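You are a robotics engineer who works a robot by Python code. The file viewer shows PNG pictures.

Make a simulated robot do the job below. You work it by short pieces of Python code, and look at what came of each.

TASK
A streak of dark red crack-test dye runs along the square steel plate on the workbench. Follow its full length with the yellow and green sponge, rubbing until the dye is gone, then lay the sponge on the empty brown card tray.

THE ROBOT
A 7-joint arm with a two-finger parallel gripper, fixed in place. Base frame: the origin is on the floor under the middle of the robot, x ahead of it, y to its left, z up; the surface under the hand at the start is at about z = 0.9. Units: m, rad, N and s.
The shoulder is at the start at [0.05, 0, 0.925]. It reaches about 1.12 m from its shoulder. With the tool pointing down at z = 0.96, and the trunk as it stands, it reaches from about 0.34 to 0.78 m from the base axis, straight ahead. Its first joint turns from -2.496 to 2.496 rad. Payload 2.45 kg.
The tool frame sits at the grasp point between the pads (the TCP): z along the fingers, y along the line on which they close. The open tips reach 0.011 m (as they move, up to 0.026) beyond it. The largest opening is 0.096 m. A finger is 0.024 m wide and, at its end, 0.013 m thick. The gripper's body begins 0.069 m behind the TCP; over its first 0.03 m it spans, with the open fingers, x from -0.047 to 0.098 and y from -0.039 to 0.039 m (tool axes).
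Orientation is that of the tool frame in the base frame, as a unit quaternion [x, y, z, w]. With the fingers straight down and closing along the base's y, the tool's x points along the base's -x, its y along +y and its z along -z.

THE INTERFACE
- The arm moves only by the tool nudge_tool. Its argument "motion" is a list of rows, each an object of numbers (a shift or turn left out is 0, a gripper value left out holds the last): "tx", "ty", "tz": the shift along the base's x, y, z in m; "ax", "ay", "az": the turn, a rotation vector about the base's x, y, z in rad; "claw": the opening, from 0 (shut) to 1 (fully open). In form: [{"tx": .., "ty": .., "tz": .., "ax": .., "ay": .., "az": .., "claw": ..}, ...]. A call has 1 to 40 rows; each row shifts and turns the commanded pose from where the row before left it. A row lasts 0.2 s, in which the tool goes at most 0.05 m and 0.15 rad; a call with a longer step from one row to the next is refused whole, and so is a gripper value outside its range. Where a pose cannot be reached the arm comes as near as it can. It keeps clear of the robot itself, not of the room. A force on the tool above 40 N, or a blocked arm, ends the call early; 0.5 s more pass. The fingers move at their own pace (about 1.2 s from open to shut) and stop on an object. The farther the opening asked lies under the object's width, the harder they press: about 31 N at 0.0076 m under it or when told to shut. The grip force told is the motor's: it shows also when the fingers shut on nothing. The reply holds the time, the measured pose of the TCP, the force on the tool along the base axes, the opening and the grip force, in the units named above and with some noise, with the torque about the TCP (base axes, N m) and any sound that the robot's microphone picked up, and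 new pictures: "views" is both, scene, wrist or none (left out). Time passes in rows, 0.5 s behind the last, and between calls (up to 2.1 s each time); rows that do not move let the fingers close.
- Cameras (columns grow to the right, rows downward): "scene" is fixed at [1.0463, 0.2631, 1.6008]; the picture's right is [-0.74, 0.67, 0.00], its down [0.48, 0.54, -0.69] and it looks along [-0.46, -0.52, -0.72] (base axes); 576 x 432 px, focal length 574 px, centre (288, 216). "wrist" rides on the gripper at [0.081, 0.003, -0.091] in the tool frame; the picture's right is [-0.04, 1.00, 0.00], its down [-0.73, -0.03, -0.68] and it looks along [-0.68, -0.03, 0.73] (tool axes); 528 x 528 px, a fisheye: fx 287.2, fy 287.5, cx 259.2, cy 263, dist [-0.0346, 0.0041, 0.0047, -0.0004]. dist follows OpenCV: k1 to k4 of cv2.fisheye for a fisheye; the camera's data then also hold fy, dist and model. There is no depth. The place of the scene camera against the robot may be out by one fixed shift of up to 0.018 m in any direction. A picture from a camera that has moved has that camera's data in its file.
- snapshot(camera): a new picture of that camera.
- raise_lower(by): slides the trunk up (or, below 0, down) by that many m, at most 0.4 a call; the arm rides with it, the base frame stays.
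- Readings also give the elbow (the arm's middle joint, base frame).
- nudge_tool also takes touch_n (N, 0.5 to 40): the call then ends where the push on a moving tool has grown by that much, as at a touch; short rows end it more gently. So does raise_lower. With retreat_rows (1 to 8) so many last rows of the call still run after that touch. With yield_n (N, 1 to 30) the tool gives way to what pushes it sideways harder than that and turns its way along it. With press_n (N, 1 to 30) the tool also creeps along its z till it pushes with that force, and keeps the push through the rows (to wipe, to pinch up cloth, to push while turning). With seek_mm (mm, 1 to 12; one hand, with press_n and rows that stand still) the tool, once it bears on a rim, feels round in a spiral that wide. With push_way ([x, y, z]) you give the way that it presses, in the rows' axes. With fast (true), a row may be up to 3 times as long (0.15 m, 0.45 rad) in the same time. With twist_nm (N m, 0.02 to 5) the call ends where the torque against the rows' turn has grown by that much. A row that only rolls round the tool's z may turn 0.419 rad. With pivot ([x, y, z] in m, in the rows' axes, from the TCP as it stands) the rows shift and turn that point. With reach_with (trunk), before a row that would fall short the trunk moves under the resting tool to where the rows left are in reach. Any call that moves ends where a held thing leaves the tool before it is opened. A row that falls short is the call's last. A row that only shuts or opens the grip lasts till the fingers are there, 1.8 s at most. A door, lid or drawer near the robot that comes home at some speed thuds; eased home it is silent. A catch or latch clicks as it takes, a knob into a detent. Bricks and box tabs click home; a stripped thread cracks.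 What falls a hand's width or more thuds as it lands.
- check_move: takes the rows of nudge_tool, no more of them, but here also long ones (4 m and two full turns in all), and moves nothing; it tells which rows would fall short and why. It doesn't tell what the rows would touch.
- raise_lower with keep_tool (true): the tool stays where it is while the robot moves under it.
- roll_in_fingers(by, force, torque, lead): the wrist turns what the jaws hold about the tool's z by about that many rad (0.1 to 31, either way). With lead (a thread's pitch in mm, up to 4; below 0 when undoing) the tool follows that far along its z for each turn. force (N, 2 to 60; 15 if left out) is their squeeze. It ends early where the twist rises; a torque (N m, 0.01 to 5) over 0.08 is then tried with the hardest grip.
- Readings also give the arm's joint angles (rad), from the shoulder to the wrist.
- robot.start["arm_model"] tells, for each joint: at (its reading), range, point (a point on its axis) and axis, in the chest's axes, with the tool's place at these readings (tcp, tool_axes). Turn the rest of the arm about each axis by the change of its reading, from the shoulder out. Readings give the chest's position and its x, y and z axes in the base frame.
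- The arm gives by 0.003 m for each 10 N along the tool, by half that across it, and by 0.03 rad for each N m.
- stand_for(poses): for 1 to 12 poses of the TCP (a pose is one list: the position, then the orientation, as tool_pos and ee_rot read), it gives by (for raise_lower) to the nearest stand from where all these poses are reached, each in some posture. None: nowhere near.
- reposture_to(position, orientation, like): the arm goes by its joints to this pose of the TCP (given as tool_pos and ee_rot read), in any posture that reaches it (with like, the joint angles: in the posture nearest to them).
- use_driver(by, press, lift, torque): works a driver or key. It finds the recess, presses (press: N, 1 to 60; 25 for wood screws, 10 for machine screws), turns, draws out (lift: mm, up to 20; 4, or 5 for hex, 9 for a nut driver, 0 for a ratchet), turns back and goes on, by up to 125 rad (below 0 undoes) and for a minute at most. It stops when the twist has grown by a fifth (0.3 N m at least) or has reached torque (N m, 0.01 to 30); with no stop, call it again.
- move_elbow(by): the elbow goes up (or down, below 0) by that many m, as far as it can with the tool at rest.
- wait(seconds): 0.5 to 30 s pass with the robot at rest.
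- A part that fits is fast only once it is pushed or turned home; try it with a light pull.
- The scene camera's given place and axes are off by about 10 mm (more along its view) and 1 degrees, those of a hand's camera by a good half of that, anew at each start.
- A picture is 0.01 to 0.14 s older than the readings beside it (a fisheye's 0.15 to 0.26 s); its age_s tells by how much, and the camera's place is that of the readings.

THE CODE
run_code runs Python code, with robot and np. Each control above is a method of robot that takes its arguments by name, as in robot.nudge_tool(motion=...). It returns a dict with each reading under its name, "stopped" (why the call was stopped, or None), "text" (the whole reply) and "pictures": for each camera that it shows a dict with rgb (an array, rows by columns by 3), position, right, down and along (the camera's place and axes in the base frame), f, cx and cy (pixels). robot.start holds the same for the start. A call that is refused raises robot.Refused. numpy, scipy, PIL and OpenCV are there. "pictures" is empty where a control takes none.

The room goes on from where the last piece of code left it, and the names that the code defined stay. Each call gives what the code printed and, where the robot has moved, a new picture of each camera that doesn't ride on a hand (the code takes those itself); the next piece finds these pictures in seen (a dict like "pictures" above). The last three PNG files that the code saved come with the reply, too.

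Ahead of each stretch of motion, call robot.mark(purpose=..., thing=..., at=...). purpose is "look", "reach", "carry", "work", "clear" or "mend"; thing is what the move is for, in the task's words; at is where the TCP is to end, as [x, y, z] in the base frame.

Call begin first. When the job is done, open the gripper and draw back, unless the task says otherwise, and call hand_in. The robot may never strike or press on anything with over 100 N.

Request:
begin()

```text
The code runs in /workdir/runs/start0.
t: 0.0
tool_pos: [0.4602, -0.3927, 1.1181]
ee_rot: [0.0, 1.0, 0.0, 0.0]
contact_force: [0.1, -0.3, -0.2]
ft_torque: [0.01, 0.03, 0.02]
grip_width: 0.0962
grip_force: 0.0
joint angles: [0.585, 0.199, 0.117, 0.225, -0.194, 0.545, -0.731]
elbow: [0.2904, -0.2379, 1.4139]
trunk travel left (down, up): [-0.585, 0.055]
chest position: [0.0008, 0.0011, 1.01]
chest axes: [[1.0, 0.0004, 0.0], [-0.0004, 1.0, 0.0001], [0.0, -0.0001, 1.0]]
at 0 s; pictures: scene
```

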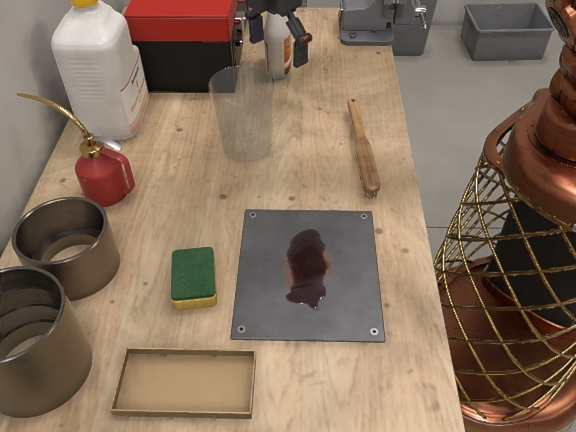

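```python
from PIL import Image
import cv2
print({k:v for k,v in robot.start.items() if k!='pictures'})
s=robot.snapshot(camera='scene'); w=robot.snapshot(camera='wrist')
S=s['pictures']['scene']; W=w['pictures']['wrist']
for P in (S,W): print({k:v for k,v in P.items() if k!='rgb'})
S0=S;W0=W
Image.fromarray(S['rgb']).resize((1728,1296),Image.LANCZOS).save('s.png')
Image.fromarray(W['rgb']).resize((1056,1056),Image.LANCZOS).save('w.png')
```

```text
{'stopped': None, 'text': 't: 0.0\ntool_pos: [0.4602, -0.3927, 1.1181]\nee_rot: [0.0, 1.0, 0.0, 0.0]\ncontact_force: [0.1, -0.3, -0.2]\nft_torque: [0.01, 0.03, 0.02]\ngrip_width: 0.0962\ngrip_force: 0.0\njoint angles: [0.585, 0.199, 0.117, 0.225, -0.194, 0.545, -0.731]\nelbow: [0.2904, -0.2379, 1.4139]\ntrunk travel left (down, up): [-0.585, 0.055]\nchest position: [0.0008, 0.0011, 1.01]\nchest axes: [[1.0, 0.0004, 0.0], [-0.0004, 1.0, 0.0001], [0.0, -0.0001, 1.0]]', 't': 0.0, 'tool_pos': [0.4602, -0.3927, 1.1181], 'ee_rot': [0.0, 1.0, 0.0, 0.0], 'contact_force': [0.1, -0.3, -0.2], 'ft_torque': [0.01, 0.03, 0.02], 'grip_width': 0.0962, 'grip_force': 0.0, 'joint angles': [0.585, 0.199, 0.117, 0.225, -0.194, 0.545, -0.731], 'elbow': [0.2904, -0.2379, 1.4139], 'trunk travel left (down, up)': [-0.585, 0.055], 'chest position': [0.0008, 0.0011, 1.01], 'chest axes': [[1.0, 0.0004, 0.0], [-0.0004, 1.0, 0.0001], [0.0, -0.0001, 1.0]], 'arm_model': {'at': [0.58521, 0.19844, 0.11694, 0.22445, -0.19321, 0.54472, -0.73094], 'range': [[-2.46091, 2.46091], [-0.41888, 0.64577], [-0.62832, 0.62832], [-0.29671, 0.64577], [-2.86234, 2.86234], [-0.68068, 0.68068], [-3.00197, 3.00197]], 'point': [[0.05, 0.0, -0.0849], [0.0839, -0.0224, 0.1327], [0.1444, -0.0722, 0.2477], [0.2893, -0.2391, 0.403], [0.3411, -0.2855, 0.4074], [0.46, -0.3919, 0.3195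], [0.46, -0.392, 0.2595]], 'axis': [[0.0, -0.0001, -1.0], [1.657, 2.5009, -0.0001], [1.3804, -0.9147, -1.1215], [2.5824, 2.9569, 0.767], [0.7434, -0.6658, 0.0635], [2.0013, 2.2349, 0.0002], [0.0004, -0.0002, -1.0]], 'slides': [False, False, False, False, False, False, False], 'tcp': [0.4601, -0.392, 0.1079], 'tool_axes': [[-1.0, -0.0007, -0.0004], [-0.0007, 1.0, -0.0002], [0.0004, -0.0002, -1.0]]}}
{'position': array([1.0463, 0.2631, 1.6008]), 'right': array([-0.743 ,  0.6693,  0.    ]), 'down': array([ 0.4821,  0.5351, -0.6937]), 'along': array([-0.4643, -0.5154, -0.7203]), 'f': 574.4, 'cx': 288.0, 'cy': 216.0, 'age_s': 0.071}
{'position': array([ 0.3793, -0.3877,  1.2078]), 'right': array([ 0.0395,  0.9992, -0.0011]), 'down': array([ 0.734 , -0.0282,  0.6786]), 'along': array([ 0.678 , -0.0276, -0.7345]), 'f': 287.2, 'cx': 259.2, 'cy': 263.0, 'fy': 287.5, 'dist': array([-0.0346,  0.0041,  0.0047, -0.0004]), 'model': 'fisheye', 'age_s': 0.238}
at 0 s; pictures: s.png, w.png
```

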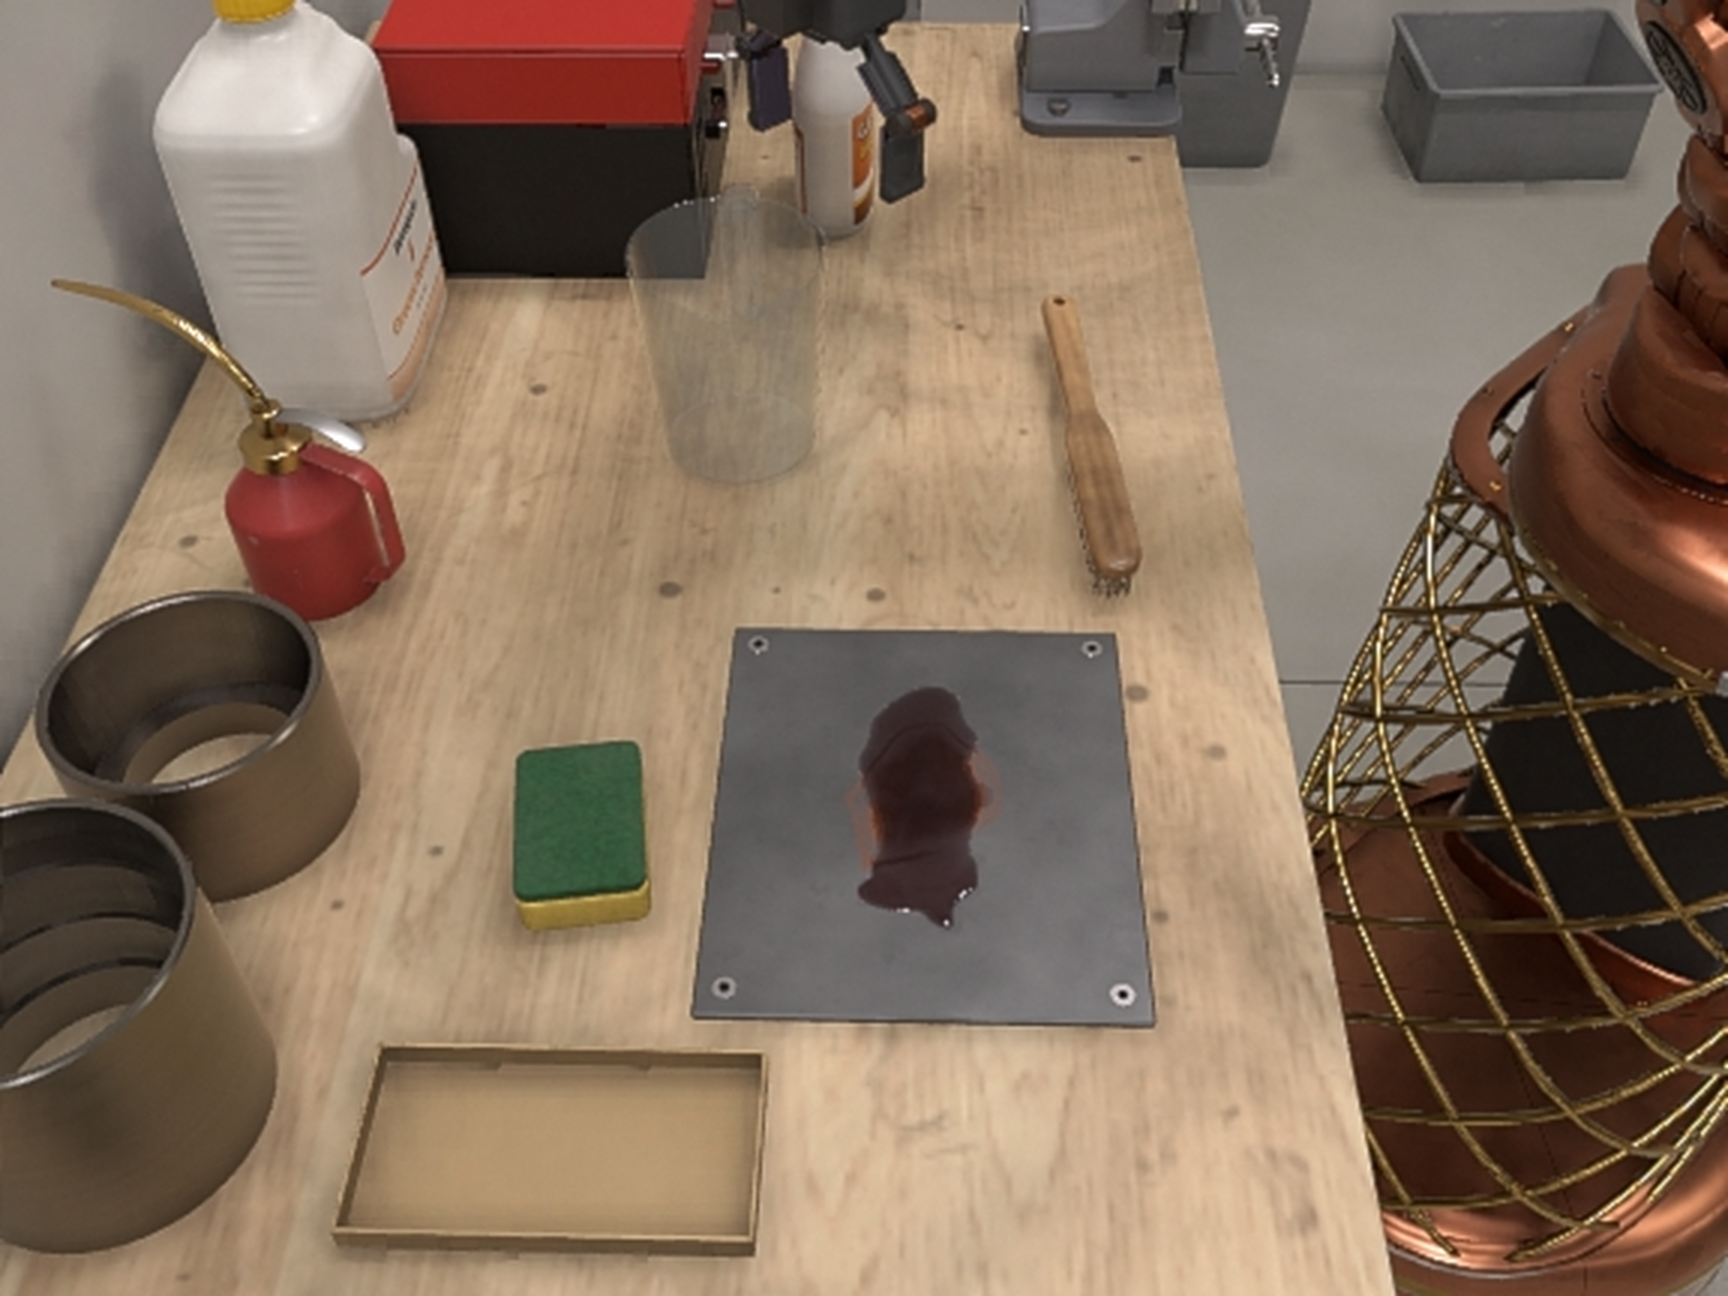

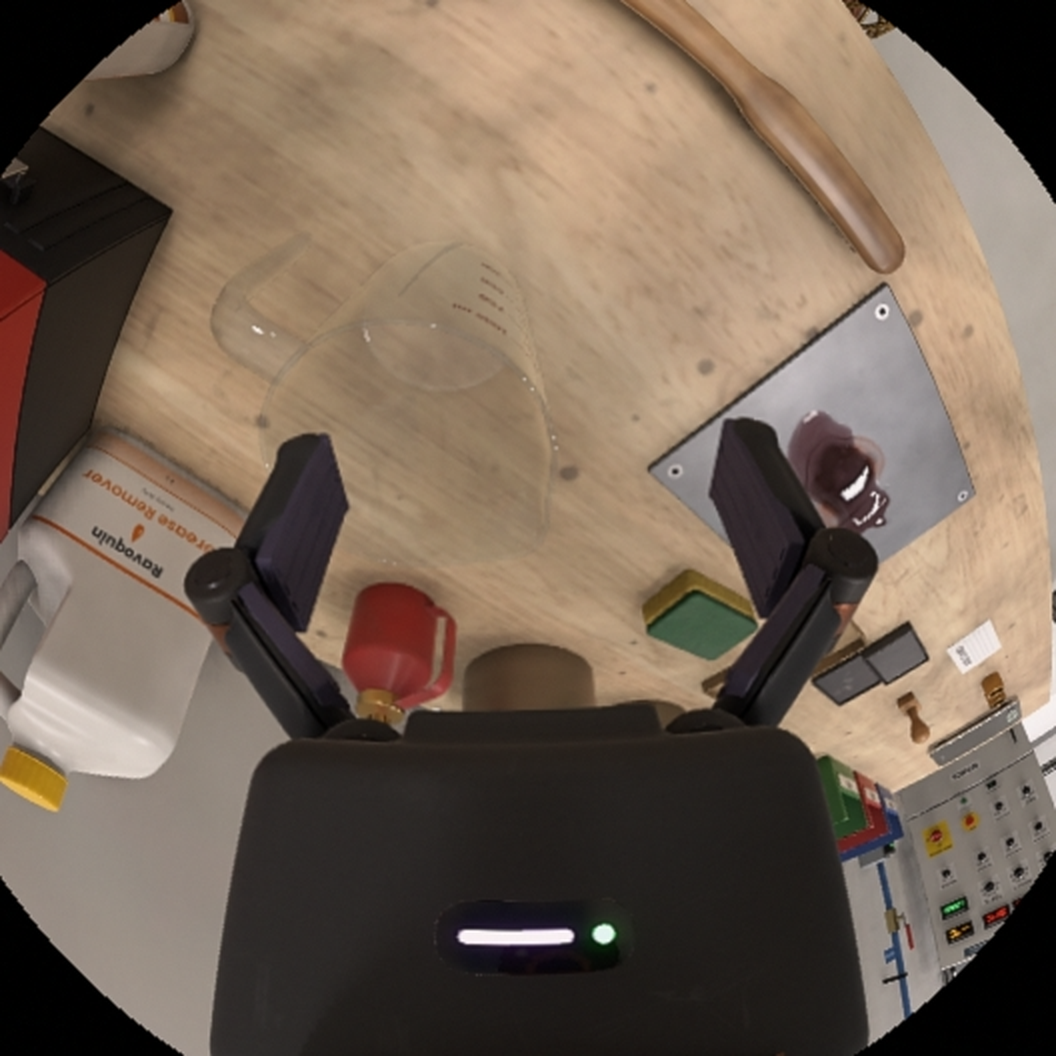

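```python
from scipy.spatial.transform import Rotation as Rot
np.set_printoptions(precision=4,suppress=True,linewidth=150)
def ray(P,u,v):
    if P.get('model')=='fisheye':
        K=np.array([[P['f'],0,P['cx']],[0,P['fy'],P['cy']],[0,0,1]])
        x=(u-P['cx'])/P['f'];y=(v-P['cy'])/P['fy'];td=np.hypot(x,y);t=td;k=P['dist']
        for i in range(30): t=td/(1+k[0]*t**2+k[1]*t**4+k[2]*t**6+k[3]*t**8)
        d=np.array([x/td*np.sin(t),y/td*np.sin(t),np.cos(t)])
    else: d=np.array([(u-P['cx'])/P['f'],(v-P['cy'])/P['f'],1])
    d=d[0]*np.array(P['right'])+d[1]*np.array(P['down'])+d[2]*np.array(P['along'])
    return np.array(P['position']),d/np.linalg.norm(d)
def onz(P,u,v,z):
    o,d=ray(P,u,v);return o+d*(z-o[2])/d[2]
def proj(P,X):
    d=np.array(X)-P['position'];x,y,z=d@P['right'],d@P['down'],d@P['along']
    if P.get('model')=='fisheye':
        r=np.hypot(x,y);t=np.arctan2(r,z);k=P['dist'];td=t*(1+k[0]*t**2+k[1]*t**4+k[2]*t**6+k[3]*t**8)
        return np.array([P['cx']+P['f']*td*x/r,P['cy']+P['fy']*td*y/r]).T
    return np.array([P['cx']+P['f']*x/z,P['cy']+P['f']*y/z]).T
def tri(*rs):
    A=sum(np.eye(3)-np.outer(d,d) for o,d in rs);b=sum((np.eye(3)-np.outer(d,d))@o for o,d in rs)
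    X=np.linalg.solve(A,b);return X,[round(float(np.linalg.norm(np.cross(X-o,d))),4) for o,d in rs]
s3=lambda u,v:((u+.5)/3-.5,(v+.5)/3-.5)
w2=lambda u,v:((u+.5)/2-.5,(v+.5)/2-.5)
for n,a,b in [('scrTL',(758,644),(675,471)),('scrTR',(1091,649),(882,311)),('scrBR',(1122,994),(963,496)),('knot',(670,590),(569,472)),('knot2',(875,595),(706,367)),('spTL',(517,750),(645,630)),('spTR',(638,741),(692,589))]:
    print(n,tri(ray(S,*s3(*a)),ray(W,*w2(*b))),onz(S,*s3(*a),.9),onz(W,*w2(*b),.9))
for n,pts,z in [('plate',[(736,629),(1114,634),(1154,1023),(693,1017)],.903),('sponge',[(516,748),(639,739),(648,888),(513,900)],.93),('tray',[(381,1046),(768,1054),(755,1241),(334,1232)],.915),('dye',[(930,687),(945,928),(845,800),(1002,790),(858,890),(978,880)],.903),('jug',[(742,440)],.9),('rings',[(240,790),(110,1100)],.9)]:
    print(n);print(np.array([onz(S,*s3(*p),z) for p in pts]))
def crop(P,x0,y0,x1,y1,k,name):
    Image.fromarray(P['rgb'][y0:y1,x0:x1]).resize(((x1-x0)*k,(y1-y0)*k),Image.BICUBIC).save(name)
crop(S,150,195,400,355,6,'s.png')
```

```text
scrTL (array([ 0.628 , -0.2882,  0.8875]), [0.0036, 0.0036]) [ 0.637  -0.2818  0.9   ] [ 0.6156 -0.2897  0.9   ]
scrTR (array([ 0.4901, -0.1561,  0.8917]), [0.0035, 0.0035]) [ 0.4998 -0.1529  0.9   ] [ 0.4849 -0.1596  0.9   ]
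scrBR (array([0.6501, 0.0087, 0.8908]), [0.0009, 0.0009]) [0.6559 0.0115 0.9   ] [ 0.6417 -0.0021  0.9   ]
knot (array([ 0.6339, -0.3646,  0.8789]), [0.0037, 0.0037]) [ 0.6472 -0.3501  0.9   ] [ 0.6148 -0.3635  0.9   ]
knot2 (array([ 0.5465, -0.2763,  0.883 ]), [0.0044, 0.0044]) [ 0.561  -0.2669  0.9   ] [ 0.5348 -0.2792  0.9   ]
spTL (array([ 0.7855, -0.2953,  0.91  ]), [0.0034, 0.0034]) [ 0.7829 -0.3071  0.9   ] [ 0.7954 -0.29    0.9   ]
spTR (array([ 0.7337, -0.2606,  0.908 ]), [0.0023, 0.0023]) [ 0.731 -0.269  0.9  ] [ 0.741  -0.2557  0.9   ]
plate
[[ 0.6404 -0.297   0.903 ]
 [ 0.4837 -0.1505  0.903 ]
 [ 0.6583  0.0331  0.903 ]
 [ 0.8155 -0.1129  0.903 ]]
sponge
[[ 0.7938 -0.2842  0.93  ]
 [ 0.7433 -0.2469  0.93  ]
 [ 0.7967 -0.1686  0.93  ]
 [ 0.8484 -0.2058  0.93  ]]
tray
[[ 0.9337 -0.1889  0.915 ]
 [ 0.8063 -0.0687  0.915 ]
 [ 0.8666 -0.0047  0.915 ]
 [ 0.9944 -0.1251  0.915 ]]
dye
[[ 0.5894 -0.1907  0.903 ]
 [ 0.6937 -0.0702  0.903 ]
 [ 0.677  -0.1624  0.903 ]
 [ 0.6117 -0.1126  0.903 ]
 [ 0.71   -0.1154  0.903 ]
 [ 0.6616 -0.0799  0.903 ]]
jug
[[ 0.5288 -0.4288  0.9   ]]
rings
[[ 0.9062 -0.3812  0.9   ]
 [ 1.0365 -0.2564  0.9   ]]
at 0 s; pictures: s.png
```

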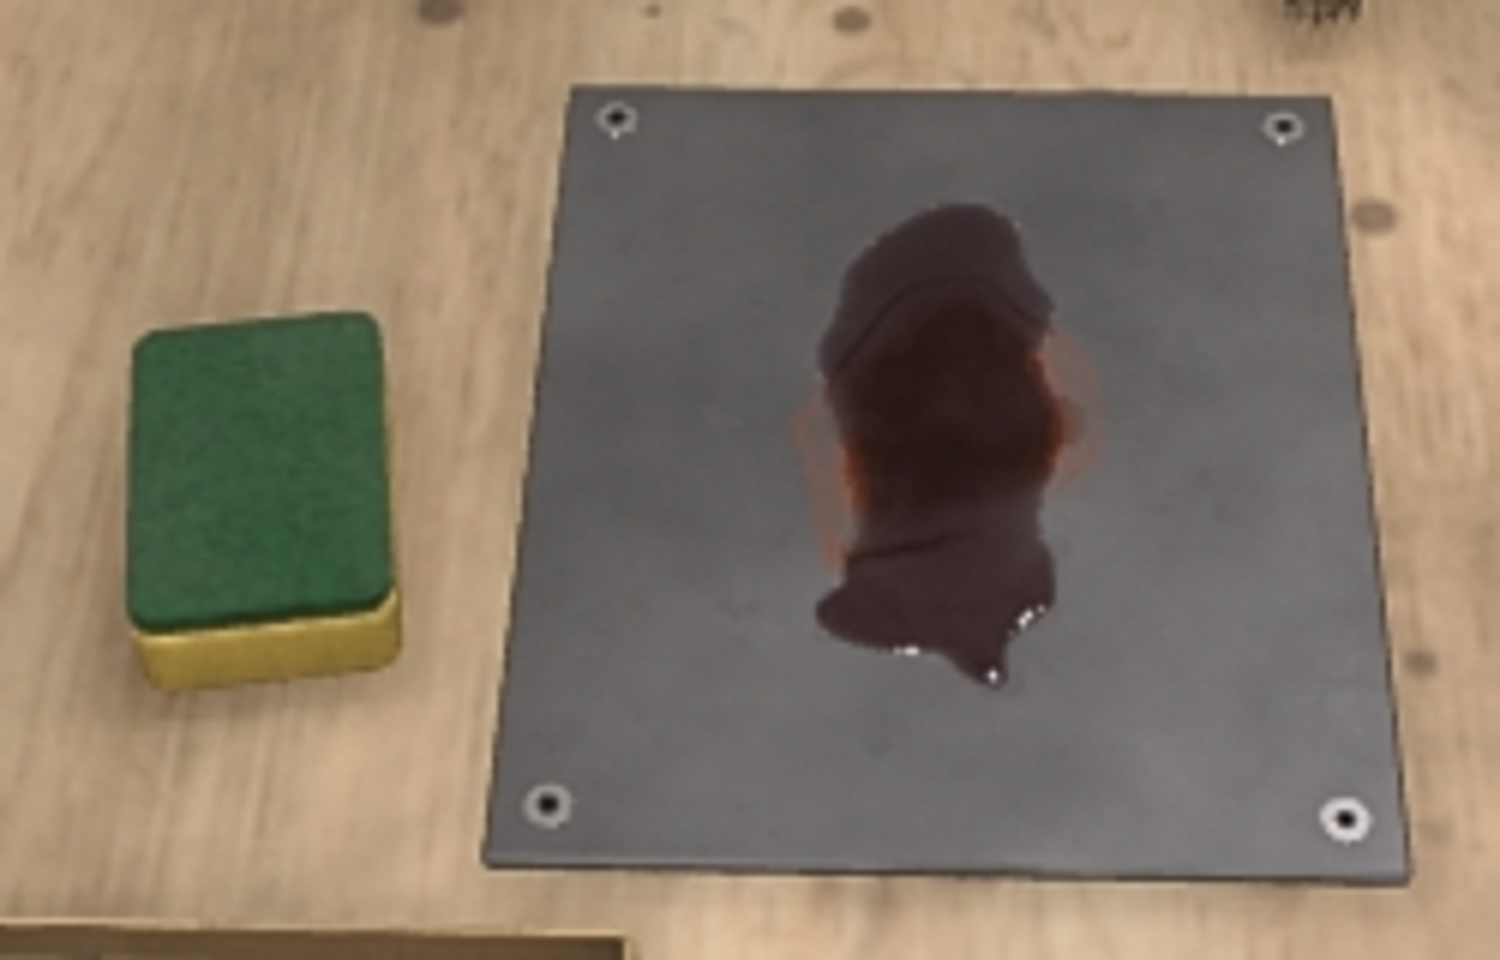

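```python
R0=Rot.from_quat([0,1,0,0])
def Q(yaw): return (Rot.from_euler('z',yaw,degrees=True)*R0)
def pose(p,yaw): return list(map(float,p))+list(map(float,Q(yaw).as_quat()))
sp=[.785,-.23,.915];tr=[.89,-.10,.92];d0=[.575,-.21,.915];d1=[.70,-.065,.915]
for n,ps in [('sp',[pose(sp,55)]),('sp up',[pose([.785,-.23,1.03],55)]),('tray',[pose(tr,45)]),('tray-45',[pose(tr,-45)]),('tray near',[pose([.86,-.07,.92],-45)]),('tray up',[pose([.89,-.1,.98],-45)]),('dye',[pose(d0,47),pose(d1,47)]),('sp+dye',[pose(sp,55),pose([.785,-.23,1.03],55),pose(d0,47),pose(d1,47)]),('all',[pose(sp,55),pose([.785,-.23,1.03],55),pose(d0,47),pose(d1,47),pose(tr,-45),pose([.89,-.1,.97],-45)])]:
    r=robot.stand_for(poses=ps);print(n,r)
print(robot.check_move(motion=[dict(tx=.785-.46,ty=-.23+.393,tz=-.08,az=.96),dict(tz=-.12)])['text'])
```

```text
sp {'stopped': None, 'text': 'by: None', 'by': None, 'pictures': {}}
sp up {'stopped': None, 'text': 'by: None', 'by': None, 'pictures': {}}
tray {'stopped': None, 'text': 'by: None', 'by': None, 'pictures': {}}
tray-45 {'stopped': None, 'text': 'by: None', 'by': None, 'pictures': {}}
tray near {'stopped': None, 'text': 'by: None', 'by': None, 'pictures': {}}
tray up {'stopped': None, 'text': 'by: None', 'by': None, 'pictures': {}}
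dye {'stopped': None, 'text': 'by: 0.0', 'by': 0.0, 'pictures': {}}
sp+dye {'stopped': None, 'text': 'by: None', 'by': None, 'pictures': {}}
all {'stopped': None, 'text': 'by: None', 'by': None, 'pictures': {}}
would fall short: row 1, 2 (row 1: joint 6 at its end (1 is at the shoulder); short by 0.105 m and 0.279 rad; no clear posture reaches the last pose from here; it does with the tool turned by [-0.157, -0.209, 0.0] rad about the base axes; with reach_with the robot looks for a place from which the rows are in reach)
at 0 s; pictures: scene
```

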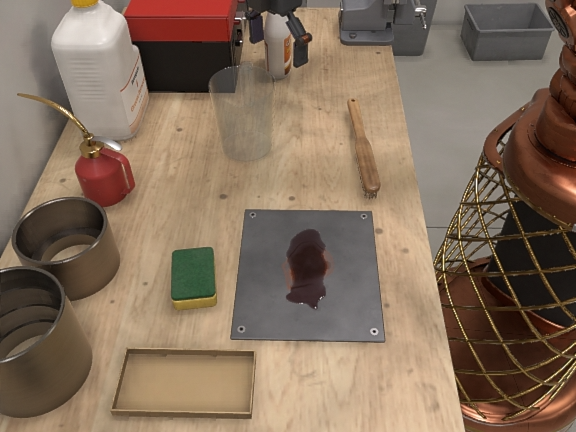

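```python
from scipy.optimize import least_squares, minimize
M=robot.start['arm_model'];q0=np.array(M['at']);rng=np.array(M['range']);PT=np.array(M['point']);AX=np.array(M['axis'])
C0=np.array(robot.start['chest position'])
def fk(q,h=0,allp=False):
    R=np.eye(3);t=np.zeros(3);pts=[]
    for i in range(7):
        pts.append(R@PT[i]+t+C0+[0,0,h])
        Ri=Rot.from_rotvec(AX[i]*(q[i]-q0[i])).as_matrix()
        t=t+R@(PT[i]-Ri@PT[i]);R=R@Ri
    p=R@np.array(M['tcp'])+t+C0+[0,0,h];Rt=R@np.array(M['tool_axes']).T
    return (p,Rt,np.array(pts)) if allp else (p,Rt)
print(np.linalg.norm(AX,axis=1),np.linalg.norm(np.diff(PT,axis=0),axis=1))
print(fk(np.zeros(7),0,True))
def minlean(p,h):
    best=None
    f=lambda q:np.r_[(fk(q,h)[0]-p)*100,fk(q,h)[1][:,2]-[0,0,-1],(q-q0)*1e-3]
    r=least_squares(f,np.clip(q0,rng[:,0],rng[:,1]),bounds=(rng[:,0],rng[:,1]))
    P,R=fk(r.x,h);return round(np.degrees(np.arccos(-R[2,2])),1),R[:,2],r.x,round(np.linalg.norm(P-p),4)
for n,p in [('sp',sp),('tr',tr),('trnear',[.86,-.07,.92])]:
    for h in [.05,0,-.1,-.2,-.3,-.4,-.5]:
        print(n,h,minlean(np.array(p),h))
```

```text
[1. 3. 2. 4. 1. 3. 1.] [0.2214 0.1392 0.2701 0.0697 0.1822 0.06  ]
(array([ 0.2785, -0.0069,  1.9715]), array([[ 1.    ,  0.0001, -0.0001],
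       [-0.0001,  1.    ,  0.0002],
       [ 0.0001, -0.0002,  1.    ]]), array([[ 0.0508,  0.0011,  0.9251],
       [ 0.0914,  0.0012,  1.1427],
       [ 0.0915, -0.0069,  1.2816],
       [ 0.1808, -0.0069,  1.5366],
       [ 0.1808, -0.0069,  1.6063],
       [ 0.2787, -0.0069,  1.7599],
       [ 0.2786, -0.0069,  1.8199]]))
sp 0.05 (np.float64(24.1), array([ 0.3896, -0.1225, -0.9128]), array([ 0.2607,  0.4929,  0.0222, -0.0476, -0.0037,  0.4775,  0.626 ]), np.float64(0.0002))
sp 0 (np.float64(22.7), array([ 0.3684, -0.1157, -0.9224]), array([ 0.2611,  0.466 ,  0.0218, -0.0476, -0.007 ,  0.5125,  0.6208]), np.float64(0.0002))
sp -0.1 (np.float64(23.5), array([ 0.3802, -0.1191, -0.9172]), array([ 0.2613,  0.415 ,  0.021 , -0.0476, -0.0134,  0.5589,  0.6315]), np.float64(0.0002))
sp -0.2 (np.float64(28.4), array([ 0.4535, -0.1418, -0.8799]), array([ 0.261 ,  0.3668,  0.02  , -0.0475, -0.0192,  0.5786,  0.6239]), np.float64(0.0002))
sp -0.3 (np.float64(37.0), array([ 0.5746, -0.1793, -0.7985]), array([ 0.2601,  0.322 ,  0.0189, -0.0475, -0.0241,  0.5731,  0.8096]), np.float64(0.0003))
sp -0.4 (np.float64(49.1), array([ 0.7221, -0.2249, -0.6542]), array([ 0.2589,  0.2825,  0.0181, -0.0475, -0.0277,  0.542 ,  0.4747]), np.float64(0.0004))
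sp -0.5 (np.float64(64.8), array([ 0.8638, -0.2685, -0.4263]), array([ 0.2574,  0.2514,  0.0175, -0.0476, -0.0292,  0.4823,  0.9846]), np.float64(0.0005))
tr 0.05 (np.float64(55.1), array([ 0.8146, -0.0982, -0.5716]), array([ 0.0749,  0.528 ,  0.0224, -0.0475,  0.    ,  0.2619,  0.2754]), np.float64(0.0011))
tr 0 (np.float64(49.9), array([ 0.7591, -0.0912, -0.6446]), array([ 0.0756,  0.4938,  0.0223, -0.0476, -0.0028,  0.3267,  0.4968]), np.float64(0.0007))
tr -0.1 (np.float64(47.7), array([ 0.7342, -0.0877, -0.6732]), array([ 0.0761,  0.4391,  0.0217, -0.0475, -0.0086,  0.3941,  0.4445]), np.float64(0.0005))
tr -0.2 (np.float64(51.4), array([ 0.7764, -0.0923, -0.6235]), array([ 0.076 ,  0.3928,  0.021 , -0.0476, -0.0135,  0.4185,  0.5755]), np.float64(0.0005))
tr -0.3 (np.float64(59.7), array([ 0.8577, -0.1016, -0.504 ]), array([ 0.0754,  0.3533,  0.0204, -0.0475, -0.0171,  0.4097,  0.0368]), np.float64(0.0006))
tr -0.4 (np.float64(72.7), array([ 0.9483, -0.1119, -0.297 ]), array([ 0.0745,  0.3227,  0.0201, -0.0475, -0.0183,  0.3646,  0.9174]), np.float64(0.0007))
tr -0.5 (np.float64(93.8), array([ 0.991 , -0.1169,  0.0659]), array([ 0.0735,  0.3099,  0.0209, -0.0476, -0.0128,  0.2549,  0.5476]), np.float64(0.0014))
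trnear 0.05 (np.float64(38.7), array([ 0.6226, -0.0546, -0.7806]), array([ 0.0432,  0.5048,  0.0223, -0.0475, -0.002 ,  0.3807,  0.2855]), np.float64(0.0004))
trnear 0 (np.float64(36.4), array([ 0.5906, -0.0516, -0.8053]), array([ 0.0436,  0.4762,  0.022 , -0.0476, -0.0052,  0.4229,  0.4191]), np.float64(0.0004))
trnear -0.1 (np.float64(36.3), array([ 0.5892, -0.0511, -0.8063]), array([ 0.0439,  0.4246,  0.0213, -0.0476, -0.0113,  0.475 ,  0.6061]), np.float64(0.0003))
trnear -0.2 (np.float64(40.8), array([ 0.6504, -0.0561, -0.7575]), array([ 0.0436,  0.3779,  0.0205, -0.0476, -0.0166,  0.4956,  0.137 ]), np.float64(0.0004))
trnear -0.3 (np.float64(49.2), array([ 0.7542, -0.0646, -0.6534]), array([ 0.0429,  0.3362,  0.0197, -0.0475, -0.0208,  0.488 ,  0.2025]), np.float64(0.0004))
trnear -0.4 (np.float64(61.5), array([ 0.8756, -0.0745, -0.4772]), array([ 0.0419,  0.3013,  0.0191, -0.0475, -0.0233,  0.4514,  0.6705]), np.float64(0.0005))
trnear -0.5 (np.float64(78.4), array([ 0.9762, -0.0827, -0.2005]), array([ 0.0406,  0.2773,  0.0191, -0.0475, -0.0228,  0.3768,  0.9136]), np.float64(0.0007))
at 0 s; pictures: none, as the robot has not moved
```

```python
p0=np.array(robot.start['tool_pos'])
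def chk(p,R,pc=None,Rc=None):
    pc=p0 if pc is None else pc; Rc=R0 if Rc is None else Rc
    d=np.array(p)-pc;a=(R*Rc.inv()).as_rotvec()
    return robot.check_move(motion=[dict(zip(['tx','ty','tz','ax','ay','az'],map(float,np.r_[d,a])))])['text']
for x in [.72,.73,.74,.75,.76,.78,.8]:
    print(x,robot.stand_for(poses=[pose([x,0,.93],0)])['by'],chk([x,0,.93],R0))
def lean(p,deg):
    r=np.array([p[0]-.05,p[1],0]);r/=np.linalg.norm(r)
    return Rot.from_rotvec(np.cross([0,0,-1],r)*np.radians(deg))
for n,p,yaw in [('sp',[.778,-.235,.918],55),('tr',[.858,-.082,.922],-43),('trc',[.883,-.106,.922],-43)]:
    for L in [10,15,20,25,30,35,40,45]:
        R=lean(p,L)*Q(yaw)
        print(n,L,robot.stand_for(poses=[p+list(map(float,R.as_quat()))])['by'],chk(p,R)[:230])
```

```text
0.72 0.0 every row is in reach
0.73 0.0 every row is in reach
0.74 0.0 every row is in reach
0.75 0.0 every row is in reach
0.76 0.0 every row is in reach
0.78 0.0 every row is in reach
0.8 None would fall short: row 1 (row 1: joint 6 at its end (1 is at the shoulder); short by 0.021 m and 0.0 rad; no clear posture reaches the last pose from here; it does with the tool turned by [0.192, -0.192, 0.0] rad about the base axes; with reach_with the robot looks for a place from which the rows are in reach)
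sp 10 0.0 every row is in reach
sp 15 0.0 every row is in reach
sp 20 0.0 every row is in reach
sp 25 0.0 every row is in reach
sp 30 0.0 every row is in reach
sp 35 0.0 every row is in reach
sp 40 0.0 every row is in reach
sp 45 0.0 every row is in reach
tr 10 None would fall short: row 1 (row 1: the arm can't take that pose from this posture; short by 0.05 m and 0.07 rad; no clear posture reaches the last pose from here; it does with the tool turned by [0.192, -0.175, 0.035] rad about the b
tr 15 None would fall short: row 1 (row 1: the arm can't take that pose from this posture; short by 0.006 m and 0.017 rad; the last pose is in reach with the trunk moved by 0.05 m; with reach_with the robot looks for a place from which the r
tr 20 0.0 every row is in reach
tr 25 0.0 every row is in reach
tr 30 0.0 every row is in reach
tr 35 0.0 every row is in reach
tr 40 0.0 every row is in reach
tr 45 0.0 every row is in reach
trc 10 None would fall short: row 1 (row 1: the arm can't take that pose from this posture; short by 0.108 m and 0.157 rad; no clear posture reaches the last pose from here; it does with the tool turned by [0.0, -0.262, 0.0] rad about the bas
trc 15 None would fall short: row 1 (row 1: the arm can't take that pose from this posture; short by 0.063 m and 0.087 rad; no clear posture reaches the last pose from here; it does with the tool turned by [0.192, -0.175, 0.052] rad about the
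trc 20 None would fall short: row 1 (row 1: the arm can't take that pose from this posture; short by 0.017 m and 0.017 rad; no clear posture reaches the last pose from here; it does with the tool turned by [0.175, -0.175, 0.07] rad about the 
trc 25 0.0 every row is in reach
trc 30 0.0 every row is in reach
trc 35 0.0 every row is in reach
trc 40 0.0 every row is in reach
trc 45 0.0 every row is in reach
at 0 s; pictures: scene
```

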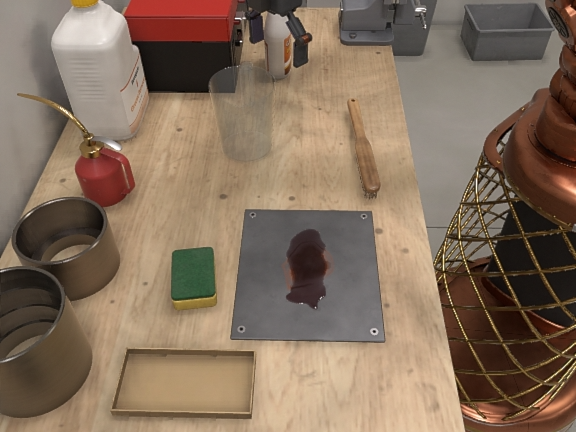

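```python
def G(yaw,L,r=0):
    # tool z leans by L toward the yaw direction, by r toward yaw-90
    return Rot.from_euler('z',yaw,degrees=True)*Rot.from_euler('x',-r,degrees=True)*Rot.from_euler('y',-L,degrees=True)*R0
print(G(55,25,5).as_matrix())
def sf(*pr): return robot.stand_for(poses=[list(map(float,p))+list(map(float,R.as_quat())) for p,R in pr])['by']
for L in [0,15,20,25,30,35]:
    print('sp',L,[(r,sf(([.778,-.235,.93],G(55,L,r)))) for r in [0,2,4,6,8]])
for L in [20,25,30,35]:
    print('tr',L,[(s,sf(([.883-s*.73,-.106+s*.68,.935],G(-43,L)))) for s in [0,.01,.02,.03]])
for L in [20,25,30,35]:
    print('dye',L,sf(([.55,-.23,.93],G(47,L))),sf(([.71,-.05,.93],G(47,L))))
print('brush',onz(S,*s3(1112,575),.93),onz(S,*s3(1058,297),.91))
print('jug',[tri(ray(S,*s3(*a)),ray(W,*w2(*b))) for a,b in [((742,438),(435,325)),((726,252),(405,440))]])
```

```text
[[-0.4897 -0.816   0.3071]
 [-0.7635  0.5714  0.3009]
 [-0.421  -0.0872 -0.9029]]
sp 0 [(0, None), (2, None), (4, None), (6, None), (8, 0.0)]
sp 15 [(0, None), (2, 0.0), (4, 0.0), (6, 0.0), (8, 0.0)]
sp 20 [(0, None), (2, 0.0), (4, 0.0), (6, 0.0), (8, 0.0)]
sp 25 [(0, 0.0), (2, 0.0), (4, 0.0), (6, 0.0), (8, 0.0)]
sp 30 [(0, 0.0), (2, 0.0), (4, 0.0), (6, 0.0), (8, 0.0)]
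sp 35 [(0, 0.0), (2, 0.0), (4, 0.0), (6, 0.0), (8, 0.0)]
tr 20 [(0, None), (0.01, None), (0.02, None), (0.03, None)]
tr 25 [(0, None), (0.01, None), (0.02, 0.0), (0.03, 0.0)]
tr 30 [(0, 0.0), (0.01, 0.0), (0.02, 0.0), (0.03, 0.0)]
tr 35 [(0, 0.0), (0.01, 0.0), (0.02, 0.0), (0.03, 0.0)]
dye 20 0.0 0.0
dye 25 0.0 0.0
dye 30 0.0 0.0
dye 35 0.0 0.0
brush [ 0.4717 -0.1667  0.93  ] [ 0.275  -0.3933  0.91  ]
jug [(array([ 0.5133, -0.4462,  0.8815]), [0.0022, 0.0022]), (array([ 0.511 , -0.4456,  1.0187]), [0.0079, 0.0079])]
at 0 s; pictures: scene
```

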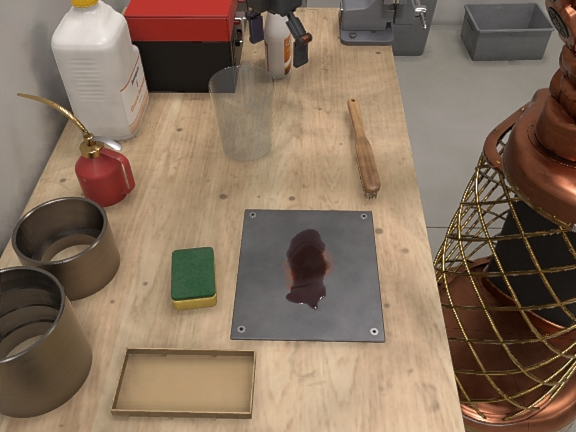

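```python
from scipy.spatial.transform import Slerp
from math import comb
KEYS=['tx','ty','tz','ax','ay','az']
def rows_from(ps,Rs,claws=None):
    out=[]
    for i in range(1,len(ps)):
        r=dict(zip(KEYS,map(float,np.r_[ps[i]-ps[i-1],(Rs[i]*Rs[i-1].inv()).as_rotvec()])))
        if claws is not None: r['claw']=float(claws[i])
        out.append(r)
    return out
def bez(cp,Ra,Rb,n,rwin=(0,1)):
    cp=np.array(cp,float);k=len(cp)-1;t=np.linspace(0,1,n+1);s=t*t*(3-2*t)
    ps=[sum(comb(k,j)*u**j*(1-u)**(k-j)*cp[j] for j in range(k+1)) for u in s]
    sl=Slerp([0,1],Rot.concatenate([Ra,Rb]));tt=np.clip((t-rwin[0])/(rwin[1]-rwin[0]),0,1)
    return ps,[sl(u) for u in tt*tt*(3-2*tt)]
def cur(r): return np.array(r['tool_pos']),Rot.from_quat(r['ee_rot'])
L=26
hov=np.array([.75,-.272,1.02]);Rh=G(55,L,3)
ps,Rs=bez([p0,[.58,-.33,1.125],[.715,-.295,1.09],hov],R0,Rh,15)
rows=rows_from(ps,Rs)
ps2,Rs2=bez([hov,[.778,-.235,.93]],Rh,G(55,L,0),8)
c=robot.check_move(motion=rows+rows_from(ps2,Rs2));print(c['text'])
if 'every row' in c['text']:
    robot.mark(purpose='reach',thing='yellow and green sponge',at=list(map(float,hov)))
    r=robot.nudge_tool(motion=rows,views='both');print(r['text'])
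    W1=robot.snapshot(camera='wrist')['pictures']['wrist'];S1=r['pictures']['scene']
    Image.fromarray(W1['rgb']).resize((1584,1584),Image.LANCZOS).save('w.png')
    Image.fromarray(S1['rgb']).resize((1728,1296),Image.LANCZOS).save('s.png')
```

```text
every row is in reach
t: 3.5
tool_pos: [0.7521, -0.2703, 1.0207]
ee_rot: [-0.455, 0.861, 0.083, 0.209]
contact_force: [0.7, -0.3, 0.2]
ft_torque: [0.05, -0.02, -0.02]
grip_width: 0.0962
grip_force: 0.1
joint angles: [0.52, 0.48, 0.026, -0.086, 0.478, 0.646, -1.347]
elbow: [0.4695, -0.2615, 1.2029]
joints allow a turn about the tool's z of: [4.363, -1.571]
trunk travel left (down, up): [-0.585, 0.055]
chest position: [0.0009, 0.0011, 1.01]
chest axes: [[1.0, -0.0001, -0.0002], [0.0001, 1.0, 0.0001], [0.0002, -0.0001, 1.0]]
at 4 s; pictures: scene, w.png, s.png
```

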